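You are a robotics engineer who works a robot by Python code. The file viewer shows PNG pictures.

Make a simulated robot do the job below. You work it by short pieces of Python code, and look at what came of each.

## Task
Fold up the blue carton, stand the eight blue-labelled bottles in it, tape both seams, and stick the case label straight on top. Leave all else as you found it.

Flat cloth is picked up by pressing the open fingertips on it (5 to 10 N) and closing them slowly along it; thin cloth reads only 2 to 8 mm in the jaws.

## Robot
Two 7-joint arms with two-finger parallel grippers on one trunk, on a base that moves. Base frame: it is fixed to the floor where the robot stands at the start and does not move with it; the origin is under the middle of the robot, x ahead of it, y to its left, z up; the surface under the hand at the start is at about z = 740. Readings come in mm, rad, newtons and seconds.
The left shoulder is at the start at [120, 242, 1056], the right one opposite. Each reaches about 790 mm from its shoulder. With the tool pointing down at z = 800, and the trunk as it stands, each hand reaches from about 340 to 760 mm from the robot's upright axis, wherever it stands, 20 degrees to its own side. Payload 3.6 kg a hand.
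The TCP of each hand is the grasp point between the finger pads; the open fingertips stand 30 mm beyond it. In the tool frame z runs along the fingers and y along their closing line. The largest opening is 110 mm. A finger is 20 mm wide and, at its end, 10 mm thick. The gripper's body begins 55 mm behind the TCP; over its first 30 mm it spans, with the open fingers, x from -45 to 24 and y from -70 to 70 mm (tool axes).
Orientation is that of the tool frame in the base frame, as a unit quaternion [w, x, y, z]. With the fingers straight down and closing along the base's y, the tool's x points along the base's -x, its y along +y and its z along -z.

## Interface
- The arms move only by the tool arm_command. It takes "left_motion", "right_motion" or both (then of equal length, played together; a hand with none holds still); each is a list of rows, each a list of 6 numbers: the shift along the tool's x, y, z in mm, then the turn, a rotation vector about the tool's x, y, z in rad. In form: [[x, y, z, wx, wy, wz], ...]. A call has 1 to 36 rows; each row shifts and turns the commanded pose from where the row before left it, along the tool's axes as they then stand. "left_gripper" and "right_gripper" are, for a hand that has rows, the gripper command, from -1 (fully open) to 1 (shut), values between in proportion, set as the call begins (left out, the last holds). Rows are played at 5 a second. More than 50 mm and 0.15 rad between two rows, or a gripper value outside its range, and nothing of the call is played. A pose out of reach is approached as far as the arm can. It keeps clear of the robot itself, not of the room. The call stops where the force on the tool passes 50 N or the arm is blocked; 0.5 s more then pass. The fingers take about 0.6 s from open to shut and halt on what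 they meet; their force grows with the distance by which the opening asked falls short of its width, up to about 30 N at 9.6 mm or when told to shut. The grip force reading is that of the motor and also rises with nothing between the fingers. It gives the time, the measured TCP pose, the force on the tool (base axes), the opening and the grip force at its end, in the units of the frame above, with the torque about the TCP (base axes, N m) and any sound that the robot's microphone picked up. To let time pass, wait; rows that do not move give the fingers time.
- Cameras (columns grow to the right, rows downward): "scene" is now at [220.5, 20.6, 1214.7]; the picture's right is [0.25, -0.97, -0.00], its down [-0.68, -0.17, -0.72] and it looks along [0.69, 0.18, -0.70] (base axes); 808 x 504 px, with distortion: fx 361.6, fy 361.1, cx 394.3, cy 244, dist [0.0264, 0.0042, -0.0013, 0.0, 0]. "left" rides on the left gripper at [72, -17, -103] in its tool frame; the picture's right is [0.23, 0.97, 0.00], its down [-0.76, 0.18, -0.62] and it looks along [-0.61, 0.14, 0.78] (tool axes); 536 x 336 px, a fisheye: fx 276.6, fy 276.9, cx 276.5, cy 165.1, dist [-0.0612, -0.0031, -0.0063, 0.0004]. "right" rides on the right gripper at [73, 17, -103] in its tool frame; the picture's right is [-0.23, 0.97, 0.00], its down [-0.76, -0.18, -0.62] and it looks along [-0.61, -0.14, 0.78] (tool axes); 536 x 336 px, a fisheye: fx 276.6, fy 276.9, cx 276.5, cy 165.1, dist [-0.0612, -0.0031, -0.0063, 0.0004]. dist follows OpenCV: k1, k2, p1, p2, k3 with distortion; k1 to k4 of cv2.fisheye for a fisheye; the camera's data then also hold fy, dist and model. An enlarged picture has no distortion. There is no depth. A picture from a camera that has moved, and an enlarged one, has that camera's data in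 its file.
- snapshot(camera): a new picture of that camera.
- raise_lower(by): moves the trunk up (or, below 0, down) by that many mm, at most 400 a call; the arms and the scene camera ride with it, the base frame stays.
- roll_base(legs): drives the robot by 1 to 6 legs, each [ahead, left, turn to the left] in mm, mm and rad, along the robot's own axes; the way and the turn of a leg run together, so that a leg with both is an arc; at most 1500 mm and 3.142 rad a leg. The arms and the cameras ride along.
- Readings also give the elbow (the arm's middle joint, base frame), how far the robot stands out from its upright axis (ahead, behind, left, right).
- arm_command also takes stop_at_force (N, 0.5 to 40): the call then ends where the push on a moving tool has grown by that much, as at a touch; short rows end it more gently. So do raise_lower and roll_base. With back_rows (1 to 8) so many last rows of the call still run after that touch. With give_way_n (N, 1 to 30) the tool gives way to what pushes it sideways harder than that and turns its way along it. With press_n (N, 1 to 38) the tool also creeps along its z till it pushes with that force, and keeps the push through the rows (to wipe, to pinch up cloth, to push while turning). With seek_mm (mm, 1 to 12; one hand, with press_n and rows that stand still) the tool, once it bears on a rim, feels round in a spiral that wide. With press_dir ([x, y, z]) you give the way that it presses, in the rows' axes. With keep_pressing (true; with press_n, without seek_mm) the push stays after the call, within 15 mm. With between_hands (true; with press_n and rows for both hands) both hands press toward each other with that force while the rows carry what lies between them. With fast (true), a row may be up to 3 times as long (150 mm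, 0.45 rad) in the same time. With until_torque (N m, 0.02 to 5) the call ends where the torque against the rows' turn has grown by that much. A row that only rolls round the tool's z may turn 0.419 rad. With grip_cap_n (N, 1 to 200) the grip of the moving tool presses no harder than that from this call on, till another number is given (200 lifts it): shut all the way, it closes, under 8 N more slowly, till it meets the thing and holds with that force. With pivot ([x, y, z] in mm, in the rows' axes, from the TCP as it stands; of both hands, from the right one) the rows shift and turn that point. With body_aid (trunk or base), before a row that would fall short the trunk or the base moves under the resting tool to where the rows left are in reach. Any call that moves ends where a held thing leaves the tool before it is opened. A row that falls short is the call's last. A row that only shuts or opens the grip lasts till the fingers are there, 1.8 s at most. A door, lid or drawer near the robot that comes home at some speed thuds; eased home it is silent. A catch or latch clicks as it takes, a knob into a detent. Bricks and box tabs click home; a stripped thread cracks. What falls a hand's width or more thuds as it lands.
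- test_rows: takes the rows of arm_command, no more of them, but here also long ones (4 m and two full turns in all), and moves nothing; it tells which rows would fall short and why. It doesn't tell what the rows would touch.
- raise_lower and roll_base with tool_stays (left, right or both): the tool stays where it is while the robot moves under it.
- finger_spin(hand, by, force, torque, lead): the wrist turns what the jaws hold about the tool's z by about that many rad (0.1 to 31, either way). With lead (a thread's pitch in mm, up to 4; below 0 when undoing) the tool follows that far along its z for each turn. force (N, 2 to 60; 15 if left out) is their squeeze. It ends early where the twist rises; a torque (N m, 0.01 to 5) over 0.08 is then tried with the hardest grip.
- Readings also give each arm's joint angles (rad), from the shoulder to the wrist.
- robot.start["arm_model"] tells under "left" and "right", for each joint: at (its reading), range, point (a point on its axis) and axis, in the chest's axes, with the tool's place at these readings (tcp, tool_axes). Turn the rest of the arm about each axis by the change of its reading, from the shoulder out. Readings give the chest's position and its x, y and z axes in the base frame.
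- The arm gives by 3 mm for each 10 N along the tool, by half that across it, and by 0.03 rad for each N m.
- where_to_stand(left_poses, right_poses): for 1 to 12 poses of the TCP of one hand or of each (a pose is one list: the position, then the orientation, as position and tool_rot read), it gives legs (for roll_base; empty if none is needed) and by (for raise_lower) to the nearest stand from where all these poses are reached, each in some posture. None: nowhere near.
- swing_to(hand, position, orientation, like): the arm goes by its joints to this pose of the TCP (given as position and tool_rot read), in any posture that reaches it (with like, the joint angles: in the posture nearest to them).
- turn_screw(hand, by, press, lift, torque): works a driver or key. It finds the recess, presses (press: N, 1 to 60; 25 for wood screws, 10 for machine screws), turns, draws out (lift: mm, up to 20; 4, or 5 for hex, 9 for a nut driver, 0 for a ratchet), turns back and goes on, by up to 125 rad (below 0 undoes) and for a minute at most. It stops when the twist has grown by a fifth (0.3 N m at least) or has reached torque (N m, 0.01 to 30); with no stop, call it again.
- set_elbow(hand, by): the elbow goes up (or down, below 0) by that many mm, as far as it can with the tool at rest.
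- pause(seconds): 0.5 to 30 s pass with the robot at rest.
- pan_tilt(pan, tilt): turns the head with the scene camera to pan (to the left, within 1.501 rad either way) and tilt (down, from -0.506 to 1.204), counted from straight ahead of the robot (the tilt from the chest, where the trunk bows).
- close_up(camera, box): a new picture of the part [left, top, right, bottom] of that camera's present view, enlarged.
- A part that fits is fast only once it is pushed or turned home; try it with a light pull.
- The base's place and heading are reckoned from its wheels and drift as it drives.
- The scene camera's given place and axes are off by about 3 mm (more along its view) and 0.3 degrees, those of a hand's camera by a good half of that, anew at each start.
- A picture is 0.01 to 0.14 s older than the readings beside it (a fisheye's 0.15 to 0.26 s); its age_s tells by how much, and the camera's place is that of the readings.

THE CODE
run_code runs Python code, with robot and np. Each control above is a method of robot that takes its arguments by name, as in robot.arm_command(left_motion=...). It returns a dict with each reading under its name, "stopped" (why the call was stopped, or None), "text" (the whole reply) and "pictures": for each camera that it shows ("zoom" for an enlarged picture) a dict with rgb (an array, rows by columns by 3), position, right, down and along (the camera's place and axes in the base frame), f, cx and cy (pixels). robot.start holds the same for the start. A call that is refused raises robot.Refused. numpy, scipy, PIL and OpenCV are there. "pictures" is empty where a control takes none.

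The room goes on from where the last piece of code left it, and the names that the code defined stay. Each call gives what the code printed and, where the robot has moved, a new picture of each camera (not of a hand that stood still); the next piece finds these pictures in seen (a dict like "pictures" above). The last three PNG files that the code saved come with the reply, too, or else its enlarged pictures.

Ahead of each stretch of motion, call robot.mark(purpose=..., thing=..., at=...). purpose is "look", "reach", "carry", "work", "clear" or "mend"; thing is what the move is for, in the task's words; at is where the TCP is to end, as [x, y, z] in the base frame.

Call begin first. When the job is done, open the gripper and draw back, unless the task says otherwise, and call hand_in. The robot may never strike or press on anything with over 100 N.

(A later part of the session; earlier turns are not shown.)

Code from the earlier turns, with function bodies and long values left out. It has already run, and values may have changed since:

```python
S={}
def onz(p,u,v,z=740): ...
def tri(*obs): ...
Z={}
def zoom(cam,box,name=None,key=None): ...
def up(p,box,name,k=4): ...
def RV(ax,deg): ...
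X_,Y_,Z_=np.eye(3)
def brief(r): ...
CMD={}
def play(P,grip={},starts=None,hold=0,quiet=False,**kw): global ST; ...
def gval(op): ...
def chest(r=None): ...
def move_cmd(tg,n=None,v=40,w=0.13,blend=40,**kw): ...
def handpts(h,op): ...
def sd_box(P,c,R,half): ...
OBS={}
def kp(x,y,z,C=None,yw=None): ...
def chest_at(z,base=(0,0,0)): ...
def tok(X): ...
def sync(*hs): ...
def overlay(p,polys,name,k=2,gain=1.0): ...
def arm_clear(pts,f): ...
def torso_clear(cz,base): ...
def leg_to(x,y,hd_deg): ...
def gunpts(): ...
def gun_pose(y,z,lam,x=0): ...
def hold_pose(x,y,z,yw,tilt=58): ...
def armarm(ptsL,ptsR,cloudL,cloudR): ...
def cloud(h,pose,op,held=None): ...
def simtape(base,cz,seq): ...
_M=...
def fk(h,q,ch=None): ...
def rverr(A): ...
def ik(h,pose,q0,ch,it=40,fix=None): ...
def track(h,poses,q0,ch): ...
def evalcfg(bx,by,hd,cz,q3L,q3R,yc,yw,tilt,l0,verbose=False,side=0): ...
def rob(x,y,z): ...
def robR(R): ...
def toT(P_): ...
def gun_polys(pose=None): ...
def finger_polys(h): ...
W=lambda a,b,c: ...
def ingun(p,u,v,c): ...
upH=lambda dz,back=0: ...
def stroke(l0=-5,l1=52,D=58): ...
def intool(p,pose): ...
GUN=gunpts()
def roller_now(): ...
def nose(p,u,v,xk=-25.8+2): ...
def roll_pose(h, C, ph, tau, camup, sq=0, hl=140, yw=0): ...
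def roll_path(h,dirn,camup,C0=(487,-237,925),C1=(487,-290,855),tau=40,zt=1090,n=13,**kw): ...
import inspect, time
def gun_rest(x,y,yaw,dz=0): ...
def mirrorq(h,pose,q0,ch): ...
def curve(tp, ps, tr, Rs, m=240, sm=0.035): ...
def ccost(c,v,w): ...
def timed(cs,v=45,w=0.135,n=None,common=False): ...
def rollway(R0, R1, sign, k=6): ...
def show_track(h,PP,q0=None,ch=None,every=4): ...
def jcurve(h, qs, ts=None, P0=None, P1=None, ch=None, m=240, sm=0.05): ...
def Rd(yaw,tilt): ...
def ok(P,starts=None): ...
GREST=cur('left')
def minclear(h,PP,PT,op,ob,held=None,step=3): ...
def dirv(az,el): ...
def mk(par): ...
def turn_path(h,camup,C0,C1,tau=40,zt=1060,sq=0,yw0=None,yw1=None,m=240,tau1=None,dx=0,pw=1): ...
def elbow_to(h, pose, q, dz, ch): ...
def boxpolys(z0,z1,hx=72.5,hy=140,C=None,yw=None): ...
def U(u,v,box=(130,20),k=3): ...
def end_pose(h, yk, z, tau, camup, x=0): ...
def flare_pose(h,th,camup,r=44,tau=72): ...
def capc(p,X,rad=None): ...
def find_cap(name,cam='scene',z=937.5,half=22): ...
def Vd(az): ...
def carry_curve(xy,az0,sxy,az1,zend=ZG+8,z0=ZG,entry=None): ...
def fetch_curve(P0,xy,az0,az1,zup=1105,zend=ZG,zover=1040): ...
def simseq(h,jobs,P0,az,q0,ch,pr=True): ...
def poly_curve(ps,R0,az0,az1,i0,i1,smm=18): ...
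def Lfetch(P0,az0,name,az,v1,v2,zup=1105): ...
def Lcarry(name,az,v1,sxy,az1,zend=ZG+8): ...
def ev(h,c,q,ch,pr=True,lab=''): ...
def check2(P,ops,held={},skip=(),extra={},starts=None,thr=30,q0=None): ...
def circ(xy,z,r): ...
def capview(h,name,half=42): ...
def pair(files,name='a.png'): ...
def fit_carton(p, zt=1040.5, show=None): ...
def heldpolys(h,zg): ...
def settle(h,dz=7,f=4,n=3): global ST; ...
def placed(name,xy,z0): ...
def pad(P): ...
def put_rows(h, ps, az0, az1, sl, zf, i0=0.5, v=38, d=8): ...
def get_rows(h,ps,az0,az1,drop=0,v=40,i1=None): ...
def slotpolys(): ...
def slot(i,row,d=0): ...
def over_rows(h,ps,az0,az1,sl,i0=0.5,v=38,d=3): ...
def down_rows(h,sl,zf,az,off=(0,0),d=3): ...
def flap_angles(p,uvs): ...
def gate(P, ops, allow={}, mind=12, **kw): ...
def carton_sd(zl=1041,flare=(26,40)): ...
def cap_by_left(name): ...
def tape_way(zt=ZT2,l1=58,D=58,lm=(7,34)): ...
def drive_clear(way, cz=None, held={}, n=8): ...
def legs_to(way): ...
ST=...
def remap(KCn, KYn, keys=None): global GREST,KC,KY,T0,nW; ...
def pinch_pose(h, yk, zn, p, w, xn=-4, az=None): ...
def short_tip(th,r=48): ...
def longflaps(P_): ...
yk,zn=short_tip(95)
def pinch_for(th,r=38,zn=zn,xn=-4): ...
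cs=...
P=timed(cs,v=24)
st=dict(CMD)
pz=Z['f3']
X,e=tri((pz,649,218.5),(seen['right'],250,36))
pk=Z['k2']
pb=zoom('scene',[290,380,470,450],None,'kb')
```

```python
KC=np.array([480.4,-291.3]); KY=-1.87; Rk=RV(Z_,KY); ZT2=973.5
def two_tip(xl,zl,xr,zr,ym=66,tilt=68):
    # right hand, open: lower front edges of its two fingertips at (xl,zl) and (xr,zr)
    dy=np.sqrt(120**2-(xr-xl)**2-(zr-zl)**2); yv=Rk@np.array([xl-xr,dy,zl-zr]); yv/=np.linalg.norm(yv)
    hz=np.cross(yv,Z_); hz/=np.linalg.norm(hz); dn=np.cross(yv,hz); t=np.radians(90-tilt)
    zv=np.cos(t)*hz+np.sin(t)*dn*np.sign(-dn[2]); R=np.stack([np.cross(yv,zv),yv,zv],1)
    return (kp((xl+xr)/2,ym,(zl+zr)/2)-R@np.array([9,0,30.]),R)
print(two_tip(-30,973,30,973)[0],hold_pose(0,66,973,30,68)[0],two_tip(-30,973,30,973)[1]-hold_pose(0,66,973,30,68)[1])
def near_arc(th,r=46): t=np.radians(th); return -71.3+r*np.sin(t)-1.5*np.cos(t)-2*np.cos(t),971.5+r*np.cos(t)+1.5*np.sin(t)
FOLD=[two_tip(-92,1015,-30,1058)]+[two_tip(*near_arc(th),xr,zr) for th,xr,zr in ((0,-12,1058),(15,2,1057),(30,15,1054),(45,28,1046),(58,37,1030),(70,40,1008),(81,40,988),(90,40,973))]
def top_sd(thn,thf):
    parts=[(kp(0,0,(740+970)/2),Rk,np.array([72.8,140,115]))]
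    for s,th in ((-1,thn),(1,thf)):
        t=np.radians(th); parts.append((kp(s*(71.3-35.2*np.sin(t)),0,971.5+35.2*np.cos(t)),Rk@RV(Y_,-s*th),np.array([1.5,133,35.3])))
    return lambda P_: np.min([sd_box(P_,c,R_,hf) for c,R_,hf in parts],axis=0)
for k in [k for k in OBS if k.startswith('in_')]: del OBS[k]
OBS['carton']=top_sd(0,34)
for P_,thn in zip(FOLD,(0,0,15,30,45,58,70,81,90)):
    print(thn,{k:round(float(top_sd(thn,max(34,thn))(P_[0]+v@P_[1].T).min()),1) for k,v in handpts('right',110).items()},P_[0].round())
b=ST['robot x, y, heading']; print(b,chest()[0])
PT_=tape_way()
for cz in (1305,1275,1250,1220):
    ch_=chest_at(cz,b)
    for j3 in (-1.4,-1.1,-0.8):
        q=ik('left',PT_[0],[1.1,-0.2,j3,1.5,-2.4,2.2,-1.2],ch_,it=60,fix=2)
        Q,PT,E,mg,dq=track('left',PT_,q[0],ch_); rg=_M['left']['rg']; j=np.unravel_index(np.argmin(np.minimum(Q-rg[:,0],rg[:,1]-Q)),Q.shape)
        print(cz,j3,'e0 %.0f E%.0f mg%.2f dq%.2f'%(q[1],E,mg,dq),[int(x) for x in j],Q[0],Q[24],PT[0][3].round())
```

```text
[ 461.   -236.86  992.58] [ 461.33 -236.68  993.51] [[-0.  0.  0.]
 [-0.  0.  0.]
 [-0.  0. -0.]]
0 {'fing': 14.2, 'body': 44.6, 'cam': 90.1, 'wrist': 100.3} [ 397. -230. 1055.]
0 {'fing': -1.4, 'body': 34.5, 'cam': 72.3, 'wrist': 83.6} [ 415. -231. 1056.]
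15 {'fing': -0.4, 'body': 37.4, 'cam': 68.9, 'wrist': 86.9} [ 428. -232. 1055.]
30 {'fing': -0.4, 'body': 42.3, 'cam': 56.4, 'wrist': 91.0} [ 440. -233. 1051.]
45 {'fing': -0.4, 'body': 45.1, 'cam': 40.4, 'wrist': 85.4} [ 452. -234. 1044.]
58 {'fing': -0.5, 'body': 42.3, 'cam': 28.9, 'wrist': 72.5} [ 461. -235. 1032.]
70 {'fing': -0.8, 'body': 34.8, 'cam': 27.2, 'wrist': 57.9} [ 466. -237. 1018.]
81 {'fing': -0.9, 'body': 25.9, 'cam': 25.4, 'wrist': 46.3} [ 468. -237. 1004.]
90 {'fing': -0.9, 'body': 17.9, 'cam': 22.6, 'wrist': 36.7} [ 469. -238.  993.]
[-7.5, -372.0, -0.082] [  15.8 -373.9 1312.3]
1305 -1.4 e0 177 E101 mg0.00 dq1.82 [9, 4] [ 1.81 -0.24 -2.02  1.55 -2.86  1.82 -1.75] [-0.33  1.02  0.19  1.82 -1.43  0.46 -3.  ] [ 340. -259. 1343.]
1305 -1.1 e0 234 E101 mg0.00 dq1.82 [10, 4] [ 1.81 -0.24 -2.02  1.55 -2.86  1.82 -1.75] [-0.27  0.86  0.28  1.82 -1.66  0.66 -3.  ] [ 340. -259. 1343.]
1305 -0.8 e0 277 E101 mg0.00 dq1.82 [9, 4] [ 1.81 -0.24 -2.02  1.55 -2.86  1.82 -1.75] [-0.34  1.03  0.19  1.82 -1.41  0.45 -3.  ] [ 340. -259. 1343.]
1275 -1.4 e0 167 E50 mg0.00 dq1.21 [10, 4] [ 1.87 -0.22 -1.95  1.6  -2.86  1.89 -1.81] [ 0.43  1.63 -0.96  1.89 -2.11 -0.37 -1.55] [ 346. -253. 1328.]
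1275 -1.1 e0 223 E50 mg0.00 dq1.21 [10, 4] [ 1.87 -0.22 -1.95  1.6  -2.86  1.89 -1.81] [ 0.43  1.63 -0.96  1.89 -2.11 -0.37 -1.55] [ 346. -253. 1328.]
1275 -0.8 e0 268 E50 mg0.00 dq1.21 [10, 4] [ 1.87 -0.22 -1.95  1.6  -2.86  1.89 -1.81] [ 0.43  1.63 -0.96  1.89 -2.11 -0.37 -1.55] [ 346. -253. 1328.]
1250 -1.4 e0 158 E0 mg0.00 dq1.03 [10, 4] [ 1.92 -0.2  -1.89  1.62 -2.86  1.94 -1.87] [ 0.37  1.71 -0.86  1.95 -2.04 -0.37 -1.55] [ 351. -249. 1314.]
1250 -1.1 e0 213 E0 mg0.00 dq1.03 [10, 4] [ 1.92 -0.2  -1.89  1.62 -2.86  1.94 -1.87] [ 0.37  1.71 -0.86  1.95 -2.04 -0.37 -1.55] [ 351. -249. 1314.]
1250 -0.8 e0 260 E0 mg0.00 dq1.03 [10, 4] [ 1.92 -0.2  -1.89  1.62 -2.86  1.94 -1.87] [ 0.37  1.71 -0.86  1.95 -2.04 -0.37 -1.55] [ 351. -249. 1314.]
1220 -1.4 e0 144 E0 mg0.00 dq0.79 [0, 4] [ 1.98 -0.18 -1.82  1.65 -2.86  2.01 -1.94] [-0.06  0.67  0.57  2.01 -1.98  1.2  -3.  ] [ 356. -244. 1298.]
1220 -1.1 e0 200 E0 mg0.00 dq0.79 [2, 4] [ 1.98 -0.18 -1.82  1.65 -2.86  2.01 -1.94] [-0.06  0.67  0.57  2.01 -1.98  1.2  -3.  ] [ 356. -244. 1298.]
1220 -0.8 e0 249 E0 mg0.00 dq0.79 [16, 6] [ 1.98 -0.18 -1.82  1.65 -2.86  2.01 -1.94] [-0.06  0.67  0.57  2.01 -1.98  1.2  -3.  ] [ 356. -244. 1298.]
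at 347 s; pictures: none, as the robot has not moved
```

```python
sync(); ch=chest(); L0=CMD['left']; qL=np.array(ST['left_joint angles'])
DZ=58
PREH=(GREST[0]-60*GREST[1][:,2]+[0,0,20+DZ],GREST[1])
qT=ik('left',PREH,[1.2,0.9,-1.95,1.4,0.7,-0.35,-2.1],ch,it=100)[0]; print(qT,PREH[0])
c=jcurve('left',[qL,qT],None,L0,PREH)
for P_ in c[::24]: print(P_[0].round(),P_[1][:,2])
obL={k:OBS[k] for k in ('carton','card','disp','gun')}
rng=np.random.default_rng(1); res=[]; t0=time.time()
def mkL(par):
    v1=qL+(qT-qL)*0.4+par[:7]; v2=qL+(qT-qL)*0.75+par[7:]
    return jcurve('left',[qL,v1,v2,qT],[0,0.4,0.75,1],L0,PREH,m=100,sm=0.07)
sc=np.array([.3,.25,.35,.25,.6,.4,.5]*2)
best=None
while time.time()-t0<50:
    par=(rng.normal(size=14)*sc) if best is None or rng.random()<0.25 else best[1]+rng.normal(size=14)*sc*0.3
    c=mkL(par); PP=timed({'left':c},v=42)['left']
    Q,PT,E,mg,dq=track('left',PP,qL,ch)
    if E>1 or Q[-1][4]<-1.2 or Q[-1][6]>-0.6: continue
    mc=minclear('left',PP,PT,56,obL,step=8)
    cost_=len(PP)*0.5+max(0,35-mc[0])*0.5+max(0,0.15-mg)*40+max(0,dq-0.25)*25+abs(Q[-1][4]-0.6)*3
    res.append((cost_,par,len(PP),mc,round(mg,2),round(dq,2),Q[-1]))
    if best is None or cost_<best[0]: best=res[-1]
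res.sort(key=lambda r_:r_[0]); print(len(res))
for r_ in res[:5]: print(round(r_[0],1),r_[2:])
```

```text
[ 1.64  0.95 -2.57  1.42  0.62  0.05 -2.03] [530.56  -1.89 901.87]
[ 497. -195. 1098.] [ 0.21 -0.01 -0.98]
[ 470. -205. 1067.] [ 0.02 -0.14 -0.99]
[ 447. -217. 1047.] [-0.13 -0.29 -0.95]
[ 436. -227. 1035.] [-0.21 -0.45 -0.87]
[ 437. -233. 1027.] [-0.21 -0.6  -0.77]
[ 451. -230. 1018.] [-0.13 -0.71 -0.69]
[ 475. -214. 1004.] [ 0.02 -0.77 -0.64]
[ 502. -182.  984.] [ 0.19 -0.75 -0.63]
[ 524. -133.  958.] [ 0.36 -0.65 -0.67]
[536. -71. 929.] [ 0.47 -0.48 -0.74]
671
15.5 (19, (45.3, 'card', 17), np.float64(0.11), np.float64(0.26), array([ 1.59,  0.99, -2.45,  1.42, -0.84,  0.06, -0.64]))
15.5 (19, (41.9, 'carton', 1), np.float64(0.11), np.float64(0.26), array([ 1.59,  0.99, -2.46,  1.42, -0.82,  0.06, -0.66]))
15.6 (19, (45.9, 'card', 16), np.float64(0.11), np.float64(0.26), array([ 1.59,  0.99, -2.46,  1.42, -0.82,  0.06, -0.66]))
15.7 (19, (40.5, 'carton', 1), np.float64(0.06), np.float64(0.25), array([ 1.61,  0.97, -2.5 ,  1.42, -0.29,  0.04, -1.16]))
15.7 (20, (39.3, 'carton', 1), np.float64(0.12), np.float64(0.24), array([ 1.58,  0.99, -2.45,  1.42, -0.86,  0.06, -0.63]))
at 347 s; pictures: none, as the robot has not moved
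```

```python
CZ2=chest()[0][2]-DZ; b=ST['robot x, y, heading']; ch2=chest_at(CZ2,b)
def approach(): 
    p0=PREH[0]-[0,0,DZ]; return timed({'left':curve([0,0.5,1],[p0,GREST[0]-28*GREST[1][:,2],GREST[0]],[0,1],[GREST[1]]*2)},n=6)['left']
TS=gun_pose(-175,ZT2-58,-7); THI=gun_pose(-185,ZT2+45,-7)
def gun_up(v1=(548,-15,1010),v2=(520,-150,1235),t1=0.22,t2=0.6,r0=0.14,r1=0.8):
    Rs=rollway(GREST[1],THI[1],-1)
    return curve([0,0.07,t1,t2,0.86,1],[GREST[0],GREST[0]+[0,0,70],v1,v2,THI[0],TS[0]],[0]+list(np.linspace(r0,r1,7))+[1],[GREST[1]]+Rs+[TS[1]],sm=0.025)
cU=gun_up(); PU=timed({'left':cU},v=45,w=0.14)['left']; print(len(PU),THI[0],TS[0])
cand=[r_ for r_ in res if r_[6][4]>-0.4][:6]
for r_ in cand:
    q=r_[6]; Q,PT,E,mg,dq=track('left',approach(),q,ch2); s='%s grasp %s dq%.2f'%(r_[2:6],Q[-1],dq)
    Q,PT,E,mg,dq=track('left',PU,Q[-1],ch2); s+='\n   up E%.0f mg%.2f dq%.2f %s %s'%(E,mg,dq,Q[-1],minclear('left',PU[3:],PT[3:],22,{'carton':top_sd(90,90),'card':OBS['card']},held=GUN,step=6))
    Q,PT,E,mg,dq=track('left',tape_way(),Q[-1],ch2); s+='\n   tape E%.0f mg%.2f dq%.2f %s'%(E,mg,dq,Q[24]); print(s)
```

```text
33 [ 466.94 -534.95 1211.45] [ 467.27 -524.95 1108.45]
(19, (40.5, 'carton', 1), np.float64(0.06), np.float64(0.25)) grasp [ 1.29  0.85 -2.18  1.11 -0.28  0.11 -1.28] dq0.09
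   up E438 mg0.00 dq0.83 [ 1.43 -0.02 -1.33  1.78 -2.86  2.13  3.  ] (23.6, 'carton', 29)
   tape E438 mg0.00 dq0.29 [ 0.29  0.19  0.8   1.94 -2.58  1.88  2.75]
(21, (45.5, 'card', 19), np.float64(0.07), np.float64(0.25)) grasp [ 1.28  0.85 -2.16  1.11 -0.36  0.12 -1.21] dq0.09
   up E438 mg0.00 dq0.75 [ 1.43 -0.02 -1.33  1.78 -2.86  2.13  3.  ] (23.6, 'carton', 29)
   tape E438 mg0.00 dq0.29 [ 0.29  0.19  0.8   1.94 -2.58  1.88  2.75]
(21, (40.3, 'carton', 1), np.float64(0.07), np.float64(0.26)) grasp [ 1.28  0.86 -2.16  1.11 -0.39  0.12 -1.19] dq0.09
   up E438 mg0.00 dq0.73 [ 1.43 -0.02 -1.33  1.78 -2.86  2.13  3.  ] (23.6, 'carton', 29)
   tape E438 mg0.00 dq0.29 [ 0.29  0.19  0.8   1.94 -2.58  1.88  2.75]
(19, (40.4, 'card', 15), np.float64(0.06), np.float64(0.3)) grasp [ 1.29  0.85 -2.18  1.11 -0.3   0.11 -1.27] dq0.09
   up E438 mg0.00 dq0.82 [ 1.43 -0.02 -1.33  1.78 -2.86  2.13  3.  ] (23.6, 'carton', 29)
   tape E438 mg0.00 dq0.29 [ 0.29  0.19  0.8   1.94 -2.58  1.88  2.75]
(21, (36.8, 'carton', 1), np.float64(0.06), np.float64(0.27)) grasp [ 1.29  0.85 -2.18  1.11 -0.28  0.11 -1.28] dq0.09
   up E438 mg0.00 dq0.83 [ 1.43 -0.02 -1.33  1.78 -2.86  2.13  3.  ] (23.6, 'carton', 29)
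   tape E438 mg0.00 dq0.29 [ 0.29  0.19  0.8   1.94 -2.58  1.88  2.75]
(20, (44.2, 'carton', 0), np.float64(0.07), np.float64(0.29)) grasp [ 1.28  0.86 -2.16  1.11 -0.38  0.12 -1.2 ] dq0.09
   up E438 mg0.00 dq0.74 [ 1.43 -0.02 -1.33  1.78 -2.86  2.13  3.  ] (23.6, 'carton', 29)
   tape E438 mg0.00 dq0.29 [ 0.29  0.19  0.8   1.94 -2.58  1.88  2.75]
at 347 s; pictures: none, as the robot has not moved
```

```python
for cz in (CZ2,1285):
  ch_=chest_at(cz,b)
  for j3 in (-2.3,-2.1,-1.9,-1.7,-1.5,-1.3):
    q,e,r_,pts=ik('left',GREST,[1.1,0.85,j3,1.1,1.0,-0.25,-2.4],ch_,it=200,fix=2)
    s='%d %s e%.0f'%(cz,q,e+300*r_)
    Q,PT,E,mg,dq=track('left',PU,q,ch_); s+=' | up E%.0f mg%.2f dq%.2f %s'%(E,mg,dq,Q[-1])
    Q,PT,E,mg,dq=track('left',tape_way(),Q[-1],ch_); s+=' | tape E%.0f mg%.2f dq%.2f'%(E,mg,dq); print(s)
```

```text
1254 [ 1.34  0.82 -2.3   1.11  0.3   0.12 -1.79] e0 | up E438 mg0.00 dq1.36 [ 1.43 -0.02 -1.33  1.78 -2.86  2.13  3.  ] | tape E438 mg0.00 dq0.29
1254 [ 1.25  0.87 -2.1   1.12  2.57 -0.13 -3.  ] e318 | up E438 mg0.00 dq1.89 [ 1.43 -0.02 -1.33  1.78 -2.86  2.13  3.  ] | tape E438 mg0.00 dq0.29
1254 [ 1.15  0.9  -1.9   1.12  2.11 -0.2  -3.  ] e205 | up E438 mg0.00 dq1.91 [ 1.43 -0.02 -1.33  1.78 -2.86  2.13  3.  ] | tape E438 mg0.00 dq0.29
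1254 [ 1.04  0.91 -1.7   1.12  1.89 -0.28 -3.  ] e160 | up E438 mg0.00 dq1.87 [ 1.43 -0.02 -1.33  1.78 -2.86  2.13  3.  ] | tape E438 mg0.00 dq0.29
1254 [ 0.93  0.91 -1.5   1.11  1.76 -0.36 -3.  ] e139 | up E438 mg0.00 dq1.90 [ 1.43 -0.02 -1.33  1.78 -2.86  2.13  3.  ] | tape E438 mg0.00 dq0.29
1254 [ 0.82  0.9  -1.3   1.11  1.66 -0.44 -3.  ] e130 | up E438 mg0.00 dq1.88 [ 1.43 -0.02 -1.33  1.78 -2.86  2.13  3.  ] | tape E438 mg0.00 dq0.29
1285 [ 1.22  0.72 -2.3   0.92  0.46  0.22 -1.96] e0 | up E456 mg0.00 dq1.55 [ 1.3   0.01 -1.33  1.79 -2.86  2.03  3.  ] | tape E456 mg0.00 dq0.29
1285 [ 1.14  0.77 -2.1   0.95  2.86 -0.12 -3.  ] e409 | up E456 mg0.00 dq1.64 [ 1.3   0.01 -1.33  1.79 -2.86  2.03  3.  ] | tape E456 mg0.00 dq0.29
1285 [ 1.06  0.79 -1.9   0.92  2.63 -0.22 -3.  ] e353 | up E456 mg0.00 dq1.68 [ 1.3   0.01 -1.33  1.79 -2.86  2.03  3.  ] | tape E456 mg0.00 dq0.29
1285 [ 0.97  0.8  -1.7   0.92  2.28 -0.27 -3.  ] e277 | up E456 mg0.00 dq1.68 [ 1.3   0.01 -1.33  1.79 -2.86  2.03  3.  ] | tape E456 mg0.00 dq0.29
1285 [ 0.88  0.81 -1.5   0.92  2.04 -0.34 -3.  ] e234 | up E456 mg0.00 dq1.68 [ 1.3   0.01 -1.33  1.79 -2.86  2.03  3.  ] | tape E456 mg0.00 dq0.29
1285 [ 0.79  0.79 -1.3   0.92  1.87 -0.42 -3.  ] e210 | up E456 mg0.00 dq1.68 [ 1.3   0.01 -1.33  1.79 -2.86  2.03  3.  ] | tape E456 mg0.00 dq0.29
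at 347 s; pictures: none, as the robot has not moved
```

```python
PT_=tape_way(); out=[]; t0=time.time(); rng=np.random.default_rng(2)
while time.time()-t0<55:
    bx,by,hd,cz=rng.uniform([-130,-420,-35,1130],[15,-290,10,1420]); ch_=chest_at(cz,(bx,by,np.radians(hd)))
    j3=rng.uniform(-2.45,-1.2)
    q,e,r_,pts=ik('left',PT_[0],[1.8,-0.1,j3,1.5,-2.4,1.8,-1.6],ch_,it=40,fix=2)
    if e>1 or r_>0.01: continue
    Q,PT,E,mg,dq=track('left',PT_,q,ch_)
    if E<1: out.append((round(min(mg,0.25)-0.4*dq,3),round(mg,2),round(dq,2),[round(v) for v in (bx,by,hd,cz)],Q[0].round(2),Q[12].round(2),Q[24].round(2)))
out.sort(key=lambda r_:-r_[0]); print(len(out))
for o in out[:12]: print(*o)
```

```text
243
0.136 0.28 0.29 [-113, -339, -13, 1130] [ 2.45 -0.12 -2.07  1.46 -2.26  1.58 -1.88] [ 2.62  0.81 -2.    2.12 -2.36  1.35 -1.7 ] [ 2.58  1.93 -2.2   1.99 -1.55  0.66 -2.6 ]
0.108 0.21 0.25 [-120, -309, -21, 1154] [ 2.33 -0.04 -2.1   1.46 -2.37  1.66 -1.87] [ 2.56  0.91 -2.03  2.18 -2.49  1.47 -1.67] [ 2.6   2.15 -2.17  2.05 -1.74  0.76 -2.58]
0.084 0.18 0.24 [-70, -376, -10, 1143] [ 2.54 -0.13 -2.09  1.66 -2.21  1.52 -1.72] [ 2.71  0.85 -2.09  2.26 -2.34  1.28 -1.61] [ 2.74  2.05 -2.29  1.99 -1.56  0.83 -2.77]
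0.077 0.27 0.43 [-122, -304, -16, 1135] [ 2.26 -0.11 -1.91  1.31 -2.53  1.78 -2.07] [ 2.33  0.81 -1.69  2.08 -2.56  1.61 -1.84] [ 2.04  1.86 -1.85  2.05 -1.49  0.38 -2.4 ]
0.074 0.18 0.27 [-78, -372, -11, 1169] [ 2.43 -0.12 -2.13  1.63 -2.28  1.52 -1.69] [ 2.63  0.86 -2.14  2.26 -2.44  1.26 -1.56] [ 2.69  2.05 -2.35  1.95 -1.52  0.74 -2.82]
0.042 0.14 0.24 [-115, -359, -22, 1146] [ 2.38  0.16 -2.06  1.71 -2.48  1.76 -1.86] [ 2.6   1.14 -1.98  2.27 -2.49  1.54 -1.86] [ 2.68  2.25 -2.04  1.93 -1.69  1.02 -2.86]
0.039 0.14 0.26 [-82, -317, -15, 1134] [ 2.52 -0.19 -2.12  1.49 -2.16  1.56 -1.8 ] [ 2.76  0.76 -2.1   2.22 -2.33  1.36 -1.55] [ 2.79  2.18 -2.23  2.15 -1.85  0.94 -2.56]
0.036 0.15 0.28 [-113, -298, -16, 1162] [ 2.37 -0.25 -2.21  1.29 -2.15  1.47 -1.83] [ 2.68  0.65 -2.24  2.11 -2.37  1.2  -1.42] [ 2.75  2.04 -2.42  2.06 -1.84  0.67 -2.43]
0.026 0.13 0.25 [-70, -309, -13, 1133] [ 2.48 -0.25 -2.05  1.42 -2.21  1.62 -1.85] [ 2.68  0.69 -2.    2.2  -2.35  1.4  -1.54] [ 2.64  2.06 -2.22  2.2  -1.8   0.74 -2.41]
0.023 0.14 0.29 [-92, -339, -16, 1196] [ 2.36 -0.18 -2.27  1.52 -2.21  1.42 -1.64] [ 2.66  0.76 -2.34  2.24 -2.51  1.18 -1.34] [ 2.8   2.22 -2.42  1.97 -1.76  0.83 -2.77]
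0.02 0.12 0.25 [-111, -296, -16, 1155] [ 2.41 -0.26 -2.22  1.3  -2.11  1.46 -1.83] [ 2.73  0.64 -2.25  2.11 -2.34  1.19 -1.41] [ 2.8   2.08 -2.41  2.08 -1.88  0.75 -2.44]
0.02 0.12 0.26 [-104, -361, -20, 1139] [ 2.52  0.06 -2.16  1.71 -2.28  1.59 -1.75] [ 2.79  1.05 -2.16  2.28 -2.39  1.42 -1.75] [ 2.83  2.28 -2.09  1.97 -1.8   1.15 -2.86]
at 347 s; pictures: none, as the robot has not moved
```

```python
def gun_up(v1=(545,-20,1010),v2=(515,-170,1200),t1=0.24,t2=0.55,r0=0.16,r1=0.8,sg=1):
    Rs=rollway(GREST[1],THI[1],sg)
    return curve([0,0.07,t1,t2,0.86,1],[GREST[0],GREST[0]+[0,0,70],v1,v2,THI[0],TS[0]],[0]+list(np.linspace(r0,r1,7))+[1],[GREST[1]]+Rs+[TS[1]],sm=0.025)
print(np.degrees(np.linalg.norm(rverr(THI[1]@GREST[1].T))))
cU=gun_up(); PU=timed({'left':cU},v=45,w=0.14)['left']; print(len(PU))
HOLD=FOLD[-1]; TW=tape_way(); out=[]
for cz in (1125,1150,1175):
  for bx in (-120,-95,-70):
    for by in (-335,-365):
      for hd in (-8,-13,-18):
        ch_=chest_at(cz,(bx,by,np.radians(hd)))
        qg=ik('left',GREST,[1.6,0.9,-1.8,1.5,-1.6,0.5,0.2],ch_,it=100)[0]
        Q1,PT1,E1,mg1,dq1=track('left',PU,qg,ch_); Q,PT,E,mg,dq=track('left',TW,Q1[-1],ch_)
        if E+E1>2: continue
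        qr,e,r_,ptr=ik('right',HOLD,[1.0,0,-1.3,1.7,0.3,-1.3,1.5],ch_,it=100)
        cr=cloud('right',HOLD,110)[::3]
        aa=min(min(armarm(pt,ptr,cloud('left',P_,22,GUN)[::4],cr)) for P_,pt in list(zip(PU,PT1))[8::2]+list(zip(TW,PT))[:11:2])
        out.append((round(min(mg,mg1,0.25)-0.4*max(dq,dq1),3),round(mg1,2),round(dq1,2),round(mg,2),round(dq,2),aa,(cz,bx,by,hd),qg.round(2),Q[0].round(2),qr.round(2)))
out.sort(key=lambda r_:-r_[0]); print(len(out))
for o in out[:12]: print(*o)
```

```text
166.33759036129004
29
53
0.135 0.36 0.16 0.25 0.29 8 (1125, -120, -335, -18) [ 1.58  1.31 -1.95  1.45 -1.61  0.42 -0.19] [ 2.35  0.03 -1.94  1.53 -2.51  1.81 -2.  ] [ 1.38 -0.24 -1.33  1.38  0.57 -1.04  1.15]
0.117 0.34 0.15 0.23 0.29 8 (1125, -95, -365, -13) [ 1.56  1.27 -1.92  1.45 -1.57  0.44 -0.28] [ 2.4  -0.01 -1.94  1.61 -2.45  1.77 -1.94] [ 1.3  -0.21 -1.29  1.51  0.52 -1.23  1.24]
0.111 0.35 0.16 0.24 0.34 8 (1150, -120, -335, -18) [ 1.47  1.24 -1.92  1.35 -1.49  0.36 -0.26] [ 2.29  0.01 -1.99  1.51 -2.5   1.75 -1.94] [ 1.35 -0.23 -1.38  1.32  0.52 -0.95  1.16]
0.104 0.22 0.17 0.23 0.3 8 (1125, -95, -335, -13) [ 1.6   1.23 -1.97  1.51 -1.76  0.44 -0.04] [ 2.43 -0.12 -1.99  1.48 -2.34  1.68 -1.92] [ 1.3  -0.12 -1.27  1.6   0.55 -1.24  1.22]
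0.097 0.33 0.15 0.23 0.32 8 (1125, -120, -365, -13) [ 1.52  1.2  -1.85  1.32 -1.46  0.49 -0.41] [ 2.4  -0.01 -1.99  1.54 -2.4   1.67 -1.94] [ 1.35 -0.22 -1.29  1.4   0.53 -1.13  1.2 ]
0.093 0.33 0.17 0.25 0.39 8 (1175, -120, -335, -18) [ 1.35  1.16 -1.87  1.23 -1.35  0.33 -0.39] [ 2.24 -0.02 -2.06  1.48 -2.48  1.67 -1.87] [ 1.31 -0.23 -1.43  1.25  0.47 -0.85  1.17]
0.079 0.21 0.18 0.27 0.33 8 (1125, -120, -335, -13) [ 1.57  1.17 -1.91  1.39 -1.63  0.46 -0.19] [ 2.42 -0.13 -2.04  1.41 -2.29  1.6  -1.94] [ 1.34 -0.13 -1.28  1.49  0.56 -1.14  1.18]
0.078 0.21 0.16 0.21 0.33 8 (1125, -70, -365, -8) [ 1.59  1.19 -1.94  1.5  -1.71  0.45 -0.15] [ 2.49 -0.15 -1.97  1.58 -2.3   1.65 -1.86] [ 1.23 -0.1  -1.25  1.71  0.51 -1.41  1.31]
0.067 0.21 0.17 0.22 0.36 8 (1150, -95, -335, -13) [ 1.5   1.16 -1.95  1.41 -1.67  0.37 -0.09] [ 2.37 -0.14 -2.04  1.47 -2.35  1.64 -1.86] [ 1.27 -0.1  -1.33  1.55  0.49 -1.14  1.24]
0.055 0.33 0.15 0.19 0.35 8 (1150, -95, -365, -13) [ 1.45  1.2  -1.88  1.35 -1.46  0.4  -0.36] [ 2.34 -0.03 -1.99  1.6  -2.46  1.71 -1.88] [ 1.27 -0.19 -1.34  1.45  0.46 -1.13  1.25]
0.048 0.2 0.16 0.25 0.38 8 (1125, -95, -365, -8) [ 1.55  1.13 -1.88  1.38 -1.59  0.49 -0.29] [ 2.48 -0.15 -2.01  1.5  -2.27  1.58 -1.88] [ 1.27 -0.11 -1.25  1.61  0.51 -1.31  1.27]
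0.043 0.26 0.16 0.17 0.31 8 (1125, -120, -365, -18) [ 1.53  1.34 -1.9   1.38 -1.41  0.44 -0.43] [ 2.32  0.14 -1.89  1.65 -2.61  1.89 -2.04] [ 1.4  -0.33 -1.36  1.28  0.55 -1.02  1.18]
at 347 s; pictures: none, as the robot has not moved
```

```python
SB=(-100,-355,np.radians(-14)); CZ=1130; ch_=chest_at(CZ,SB)
def chain(PU,TW,ch_,qg,ptr,pr=True):
    Q1,PT1,E1,mg1,dq1=track('left',PU,qg,ch_); Q,PT,E,mg,dq=track('left',TW,Q1[-1],ch_)
    cr=cloud('right',HOLD,110)[::2]
    print('up E%.0f mg%.2f dq%.2f tape E%.0f mg%.2f dq%.2f'%(E1,mg1,dq1,E,mg,dq))
    if pr:
        for i,(P_,pt) in enumerate(list(zip(PU,PT1))[::2]+list(zip(TW,PT))[:12]): print(i,P_[0].round(),pt[3].round(),armarm(pt,ptr,cloud('left',P_,22,GUN)[::2],cr),round(top_sd(90,90)(P_[0]+GUN@P_[1].T).min()))
    return Q,PT
qg=ik('left',GREST,[1.6,0.9,-1.8,1.5,-1.6,0.5,0.2],ch_,it=100)[0]; qr,e,r_,ptr=ik('right',HOLD,[1.0,0,-1.3,1.7,0.3,-1.3,1.5],ch_,it=100); print(qr,ptr[3],ptr[5])
Q,PT=chain(PU,TW,ch_,qg,ptr)
print(minclear('left',TW,PT,22,{k:OBS[k] for k in ('card','disp','unit')},held=GUN,step=3))
```

```text
[ 1.31 -0.2  -1.3   1.49  0.52 -1.17  1.22] [ 218.72 -592.53  995.72] [ 318.08 -329.28 1063.71]
up E0 mg0.33 dq0.16 tape E0 mg0.23 dq0.30
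0 [561. -18. 795.] [ 227.  114. 1096.] [229, 159, 311, 145] 95
1 [558. -19. 876.] [ 202.  131. 1118.] [229, 158, 291, 114] 93
2 [550. -20. 962.] [ 182.  141. 1130.] [229, 187, 268, 107] 76
3 [ 544.  -29. 1016.] [ 178.  143. 1137.] [229, 208, 251, 116] 58
4 [ 538.  -56. 1055.] [ 187.  138. 1145.] [229, 201, 227, 93] 44
5 [ 532.  -85. 1093.] [ 201.  130. 1159.] [229, 202, 208, 58] 47
6 [ 526. -115. 1130.] [ 217.  117. 1178.] [229, 208, 174, 36] 36
7 [ 520. -144. 1167.] [ 233.  100. 1203.] [229, 215, 146, 28] 40
8 [ 513. -183. 1196.] [ 249.   74. 1233.] [223, 219, 124, 16] 43
9 [ 504. -251. 1203.] [ 272.   27. 1268.] [191, 188, 110, 8] 29
10 [ 495. -322. 1205.] [ 288.  -37. 1301.] [172, 164, 102, 22] 19
11 [ 485. -394. 1207.] [ 291. -111. 1326.] [175, 166, 108, 41] 20
12 [ 475. -476. 1209.] [ 279. -198. 1335.] [174, 164, 121, 77] 31
13 [ 467. -530. 1164.] [ 280. -253. 1310.] [143, 133, 105, 122] 29
14 [ 467. -525. 1108.] [ 296. -253. 1289.] [113, 104, 62, 114] 24
15 [ 468. -510. 1108.] [ 299. -239. 1293.] [112, 102, 56, 103] 9
16 [ 468. -505. 1108.] [ 300. -234. 1294.] [112, 102, 55, 100] 4
17 [ 468. -500. 1108.] [ 301. -230. 1295.] [111, 101, 53, 97] -1
18 [ 468. -500. 1127.] [ 296. -227. 1303.] [124, 115, 67, 108] -1
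19 [ 468. -500. 1146.] [ 291. -225. 1311.] [138, 127, 81, 102] -1
20 [ 468. -494. 1164.] [ 289. -214. 1318.] [149, 138, 94, 98] 1
21 [ 468. -488. 1182.] [ 288. -202. 1324.] [159, 149, 107, 94] 8
22 [ 469. -475. 1183.] [ 291. -186. 1324.] [158, 148, 103, 87] 5
23 [ 469. -461. 1183.] [ 293. -169. 1324.] [157, 147, 100, 80] 2
24 [ 471. -424. 1184.] [ 296. -125. 1321.] [152, 142, 87, 55] 0
25 [ 472. -387. 1185.] [ 295.  -80. 1312.] [142, 132, 71, 30] -1
26 [ 473. -335. 1185.] [ 287.  -17. 1289.] [137, 129, 58, 9] -1
(41.0, 'card', 24)
at 347 s; pictures: none, as the robot has not moved
```

```python
way=[(-100,-355,-14)]; drive_clear(way)
robot.mark(purpose='reach',thing='tape gun',at=GREST[0].tolist())
ST=robot.roll_base(legs=legs_to(way)); brief(ST); print(ST['robot x, y, heading'])
pz=zoom('scene',[180,200,460,400],'a.png','s4')
```

```text
[(('left', 'carton'), 21), (('right', 'carton'), 23), (('torso', 'table'), 129), (('right', 'unit'), 231), (('left', 'card'), 283), (('left', 'gun'), 308)]
left [430.1, -262.2, 1097.0] z [0.202, -0.039, -0.978] x [-0.19, -0.98, -0.0] F [0.8, 0.2, -0.6] T [0.01, 0.02, 0.0] op 39.8 gf 0.1 elb [281.1, 11.1, 1303.6]
right [394.3, -449.2, 1097.4] z [0.204, -0.038, -0.978] x [-0.19, -0.98, -0.0] F [0.5, 0.3, -0.8] T [0.0, 0.01, -0.02] op 39.9 gf 0.1 elb [180.9, -671.6, 1241.4]
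stopped: None []
[-95.5, -356.6, -0.24]
at 348 s; pictures: scene, right, left, a.png
```

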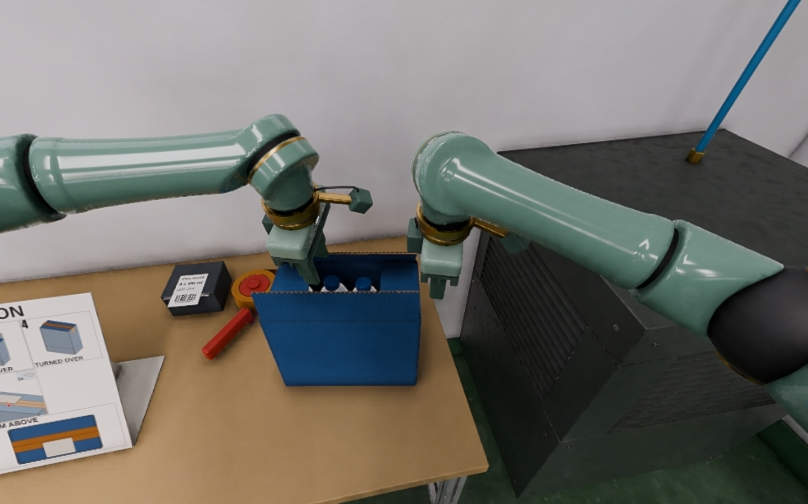

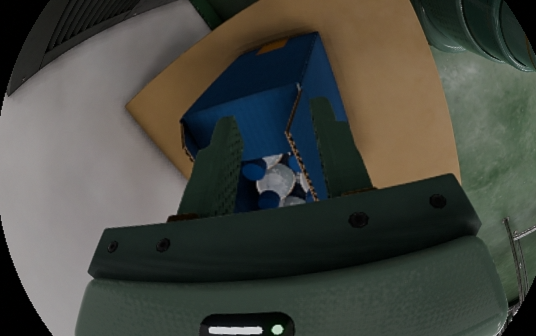

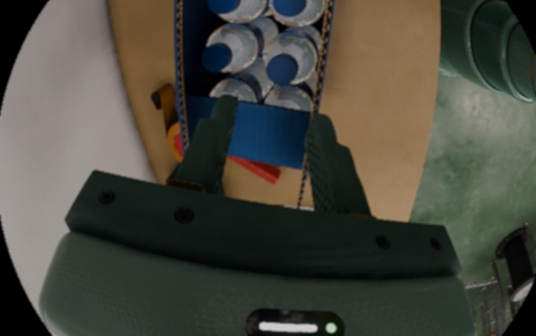

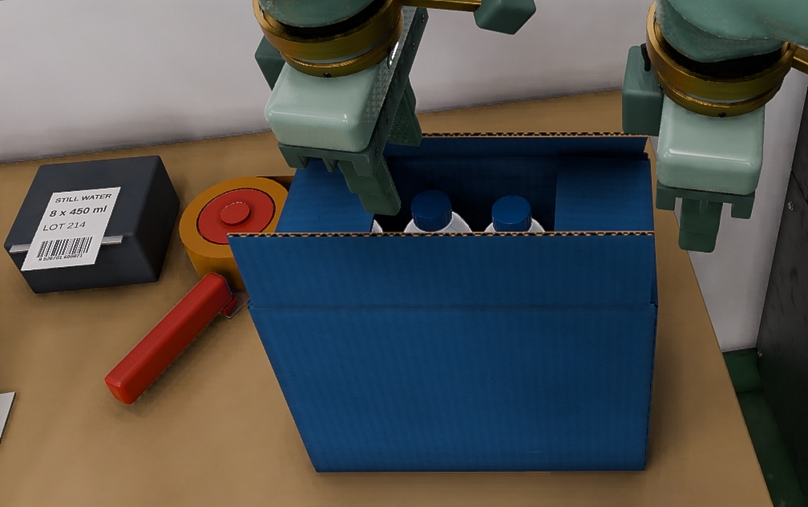

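```python
pz=Z['s4']; A_,B_=onz(pz,228,235.5,1040.5),onz(pz,656,233.5,1040.5); print(tok(A_),tok(B_),np.linalg.norm(A_-B_))
print('bottom corners',tok(onz(pz,317,471.5,740)),tok(onz(pz,644,471,740)))
KYn=float(np.degrees(np.arctan2(*(A_-B_)[[1,0]]))-90); KCn=((A_+B_)/2+RV(Z_,KYn)@np.array([71.5,-0.9,0]))[:2]; print(KCn,KYn,KC,KY)
remap(KCn,KYn); Rk=RV(Z_,KY); OBS['carton']=top_sd(0,34)
pg=zoom('scene',[190,260,290,370],None,'gunT'); overlay(pg,gun_polys(GREST),'a.png',k=2,gain=1.3); print(GREST[0])
```

```text
[ -72.99  131.57 1040.5 ] [ -72.62 -133.86 1040.5 ] 265.4316157852828
bottom corners [-71.94 135.78 740.  ] [ -72.79 -138.08  740.  ]
[ 479.03 -293.2 ] -1.7911067395113918 [ 480.4 -291.3] -1.87
[559.66 -20.13 775.1 ]
at 348 s; pictures: a.png
```

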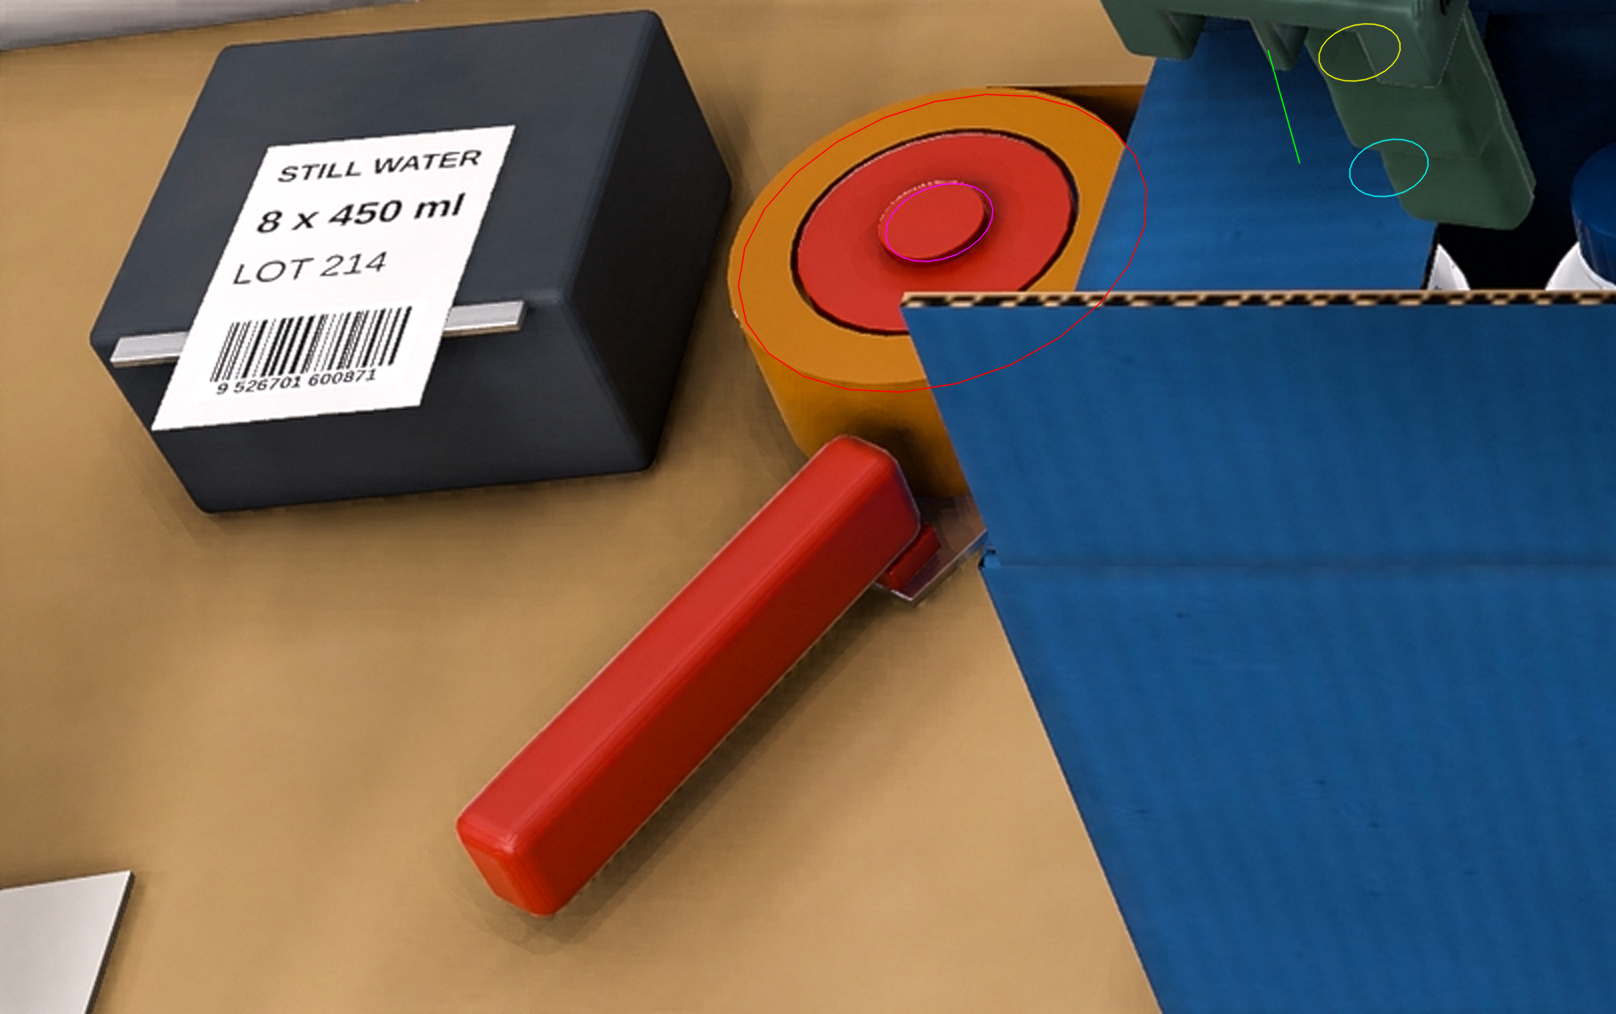

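```python
GREST=(GREST[0]+[1.5,2,0],GREST[1])
FOLD=[two_tip(-92,1015,-30,1060)]+[two_tip(*near_arc(th),xr,zr) for th,xr,zr in ((0,-12,1059),(15,2,1057),(30,15,1054),(45,28,1046),(58,37,1030),(70,40,1008),(81,40,988),(90,40,973))]
HOLD=FOLD[-1]; sync(); L0=CMD['left']; R0=CMD['right']
DZ=chest()[0][2]-1130; PREH=(GREST[0]-45*GREST[1][:,2]+[0,0,30+DZ],GREST[1]); print(PREH[0])
cL=curve([0,0.55,1],[L0[0],(480,-90,1112),PREH[0]],[0,0.95,1],[L0[1],PREH[1],PREH[1]],sm=0.06)
F0=FOLD[0]
cR=curve([0,0.35,0.8,1],[R0[0],(360,-400,1118),F0[0]+[-22,-30,25],F0[0]],[0,0.85,1],[R0[1],F0[1],F0[1]],sm=0.06)
P=timed({'left':cL,'right':cR},v=38)
show_track('left',P['left']); show_track('right',P['right'])
good=gate(P,{'left':56,'right':110},mind=10,thr=45)
```

```text
[ 538.01   -5.82 1023.28]
left rows 12 E0 margin 0.56 maxstep 0.12
   0 [ 1.59  0.85 -1.61  1.85 -2.3   1.67 -0.95] [ 274.   25. 1301.]
   4 [ 1.47  1.18 -1.44  1.85 -2.17  1.44 -0.74] [ 208.  105. 1290.]
   8 [ 1.26  1.32 -1.37  1.66 -1.97  1.04 -0.45] [ 170.  132. 1278.]
   11 [ 1.13  1.27 -1.35  1.44 -1.8   0.79 -0.35] [ 174.  126. 1259.]
right rows 12 E0 margin 0.22 maxstep 0.23
   0 [ 1.37  0.11 -1.31  1.47  1.75 -2.02  0.35] [ 183. -678. 1236.]
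   4 [ 1.21  0.18 -1.26  1.84  1.3  -1.76  0.63] [ 161. -697. 1191.]
   8 [ 0.96 -0.01 -1.37  1.74  0.48 -1.4   0.87] [ 137. -628. 1122.]
   11 [ 0.89 -0.18 -1.44  1.43  0.07 -1.13  1.05] [ 126. -572. 1109.]
left 12 rows E0 mg0.56 dq0.12 [ 1.13  1.27 -1.35  1.44 -1.8   0.79 -0.35]
right 12 rows E0 mg0.22 dq0.23 [ 0.89 -0.18 -1.44  1.43  0.07 -1.13  1.05]
arm-arm 67 0 [(('right', 'hand', 'carton'), (14.4, 11)), (('left', 'hand', 'carton'), (18.7, 0))]
TEST: every row is in reach
at 348 s; pictures: scene
```

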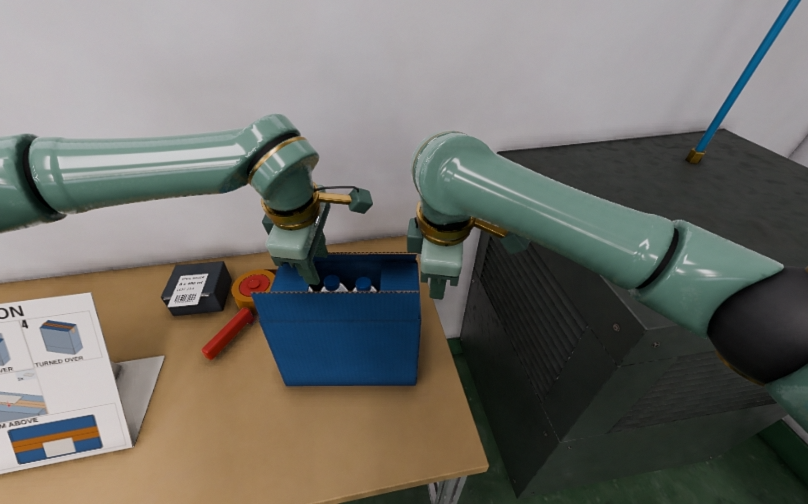

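```python
if good:
    robot.mark(purpose='reach',thing='tape gun (the right hand goes to the near long flap)',at=GREST[0].tolist())
    r=play(P,grip={'left':gval(56),'right':-1})
    if not r['stopped']:
        ST=robot.raise_lower(by=-float(DZ),tool_stays='right'); brief(ST); print(chest()[0],ST['left_joint angles'],ST['right_joint angles'])
```

```text
left [538.3, -7.2, 1024.1] z [0.516, -0.274, -0.812] x [0.72, -0.38, 0.58] F [0.0, -0.7, -0.4] T [-0.04, 0.0, -0.03] op 56.0 gf 0.0 elb [174.6, 125.3, 1258.5]
right [394.2, -231.7, 1055.2] z [0.861, 0.378, -0.341] x [-0.12, -0.49, -0.86] F [0.6, 1.1, 0.2] T [-0.02, 0.02, -0.01] op 109.5 gf 0.2 elb [127.7, -574.5, 1108.2]
stopped: None ["left joints allow a turn about the tool's z of: [2.618, -3.316]", "right joints allow a turn about the tool's z of: [0.698, -5.061]"]
left [536.5, -5.1, 842.9] z [0.518, -0.274, -0.81] x [0.72, -0.38, 0.59] F [-0.6, -0.1, 0.2] T [0.02, 0.02, -0.01] op 56.0 gf 0.0 elb [177.5, 138.8, 1079.3]
right [393.9, -229.8, 1056.6] z [0.862, 0.373, -0.343] x [-0.13, -0.49, -0.86] F [0.4, 0.7, 0.8] T [0.02, 0.01, -0.05] op 109.5 gf 0.0 elb [187.2, -534.9, 956.4]
stopped: None []
[ -24.8 -372.8 1131.3] [0.812, 1.415, -0.899, 1.651, -1.894, 0.785, -0.267] [1.082, -0.356, -1.147, 1.765, 0.44, -1.728, 0.881]
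at 355 s; pictures: scene, right, left
```

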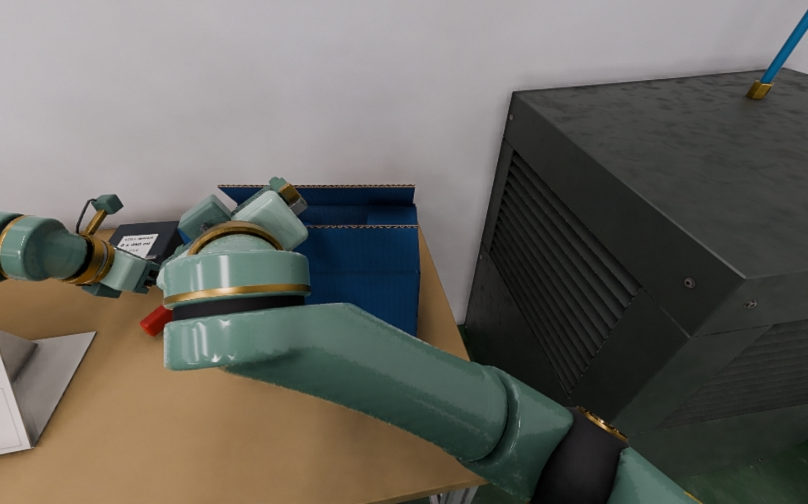

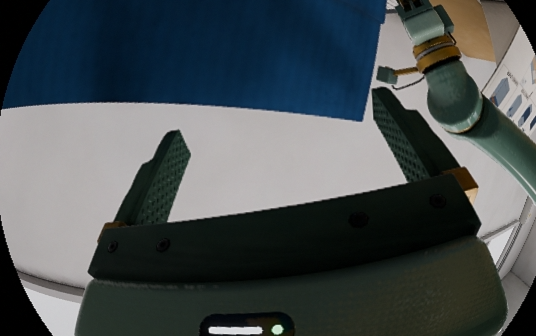

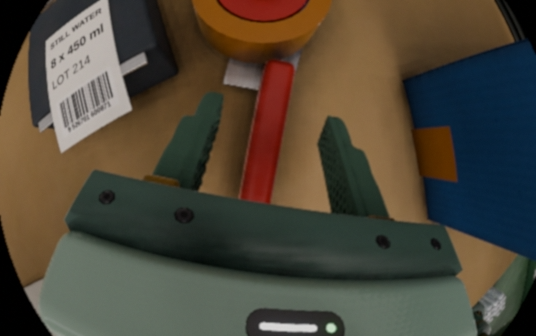

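```python
sync(); ch=chest(); L0=CMD['left']; R0=CMD['right']
cA=curve([0,0.55,1],[L0[0],GREST[0]-26*GREST[1][:,2]+[0,0,4],GREST[0]],[0,0.6,1],[L0[1],GREST[1],GREST[1]],sm=0.08)
W_=[R0]+FOLD[1:]; d=np.r_[0,np.cumsum([max(np.linalg.norm(a[0]-b[0]),60*np.linalg.norm(rverr(a[1]@b[1].T))) for a,b in zip(W_[:-1],W_[1:])])]; ts=d/d[-1]
cF=curve(ts,[w[0] for w in W_],ts,[w[1] for w in W_],sm=0.02)
P=timed({'right':cF},v=11,w=0.08); P['left']=timed({'left':cA},n=len(P['right']))['left']
QR,PTR=show_track('right',P['right'],every=0); print(QR[-1],PTR[-1][3]); QL,_=show_track('left',P['left'],every=0); print(QL[-1]); ok(P)
TS=gun_pose(-175,ZT2-58,-7); THI=gun_pose(-185,ZT2+60,-7); TW=tape_way()
for v1,v2 in [((545,-20,1020),(530,-170,1262)),((560,-20,1020),(570,-170,1250))]:
    PU=timed({'left':gun_up(v1,v2)},v=45,w=0.14)['left']
    for dz in (0,50,100):
        q=elbow_to('left',GREST,QL[-1],dz,ch) if dz else QL[-1]; print(dz,q,end=' ')
        Q,PT=chain(PU,TW,ch,q,PTR[-1],pr=False); print('      start',Q[0])
```

```text
right rows 13 E0 margin 0.05 maxstep 0.06
[ 0.95 -0.34 -0.96  1.51  0.37 -1.24  0.78] [ 166.62 -538.36  927.95]
left rows 13 E0 margin 0.87 maxstep 0.02
[ 0.81  1.21 -0.94  1.43 -1.93  0.73 -0.33]
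TEST: every row is in reach
0 [ 0.81  1.21 -0.94  1.43 -1.93  0.73 -0.33] up E0 mg0.12 dq0.14 tape E0 mg0.11 dq0.65
      start [ 2.2   0.02 -1.76  1.56 -2.75  2.   -2.13]
50 [ 1.43  1.26 -1.78  1.43 -1.65  0.47 -0.23] up E0 mg0.32 dq0.15 tape E0 mg0.23 dq0.35
      start [ 2.33 -0.02 -1.9   1.56 -2.52  1.82 -1.98]
100 [ 1.95  1.13 -2.55  1.43 -1.07  0.19 -0.42] up E0 mg0.00 dq0.18 tape E0 mg0.00 dq0.29
      start [ 2.84 -0.4  -2.51  1.56 -1.55  0.97 -1.63]
0 [ 0.81  1.21 -0.94  1.43 -1.93  0.73 -0.33] up E0 mg0.13 dq0.14 tape E0 mg0.13 dq0.60
      start [ 2.2   0.01 -1.77  1.56 -2.74  1.99 -2.13]
50 [ 1.43  1.26 -1.78  1.43 -1.65  0.47 -0.23] up E0 mg0.31 dq0.15 tape E0 mg0.23 dq0.33
      start [ 2.35 -0.03 -1.93  1.56 -2.48  1.78 -1.95]
100 [ 1.95  1.13 -2.55  1.43 -1.07  0.19 -0.42] up E0 mg0.00 dq0.18 tape E0 mg0.00 dq0.29
      start [ 2.84 -0.4  -2.51  1.56 -1.55  0.97 -1.63]
at 355 s; pictures: scene
```

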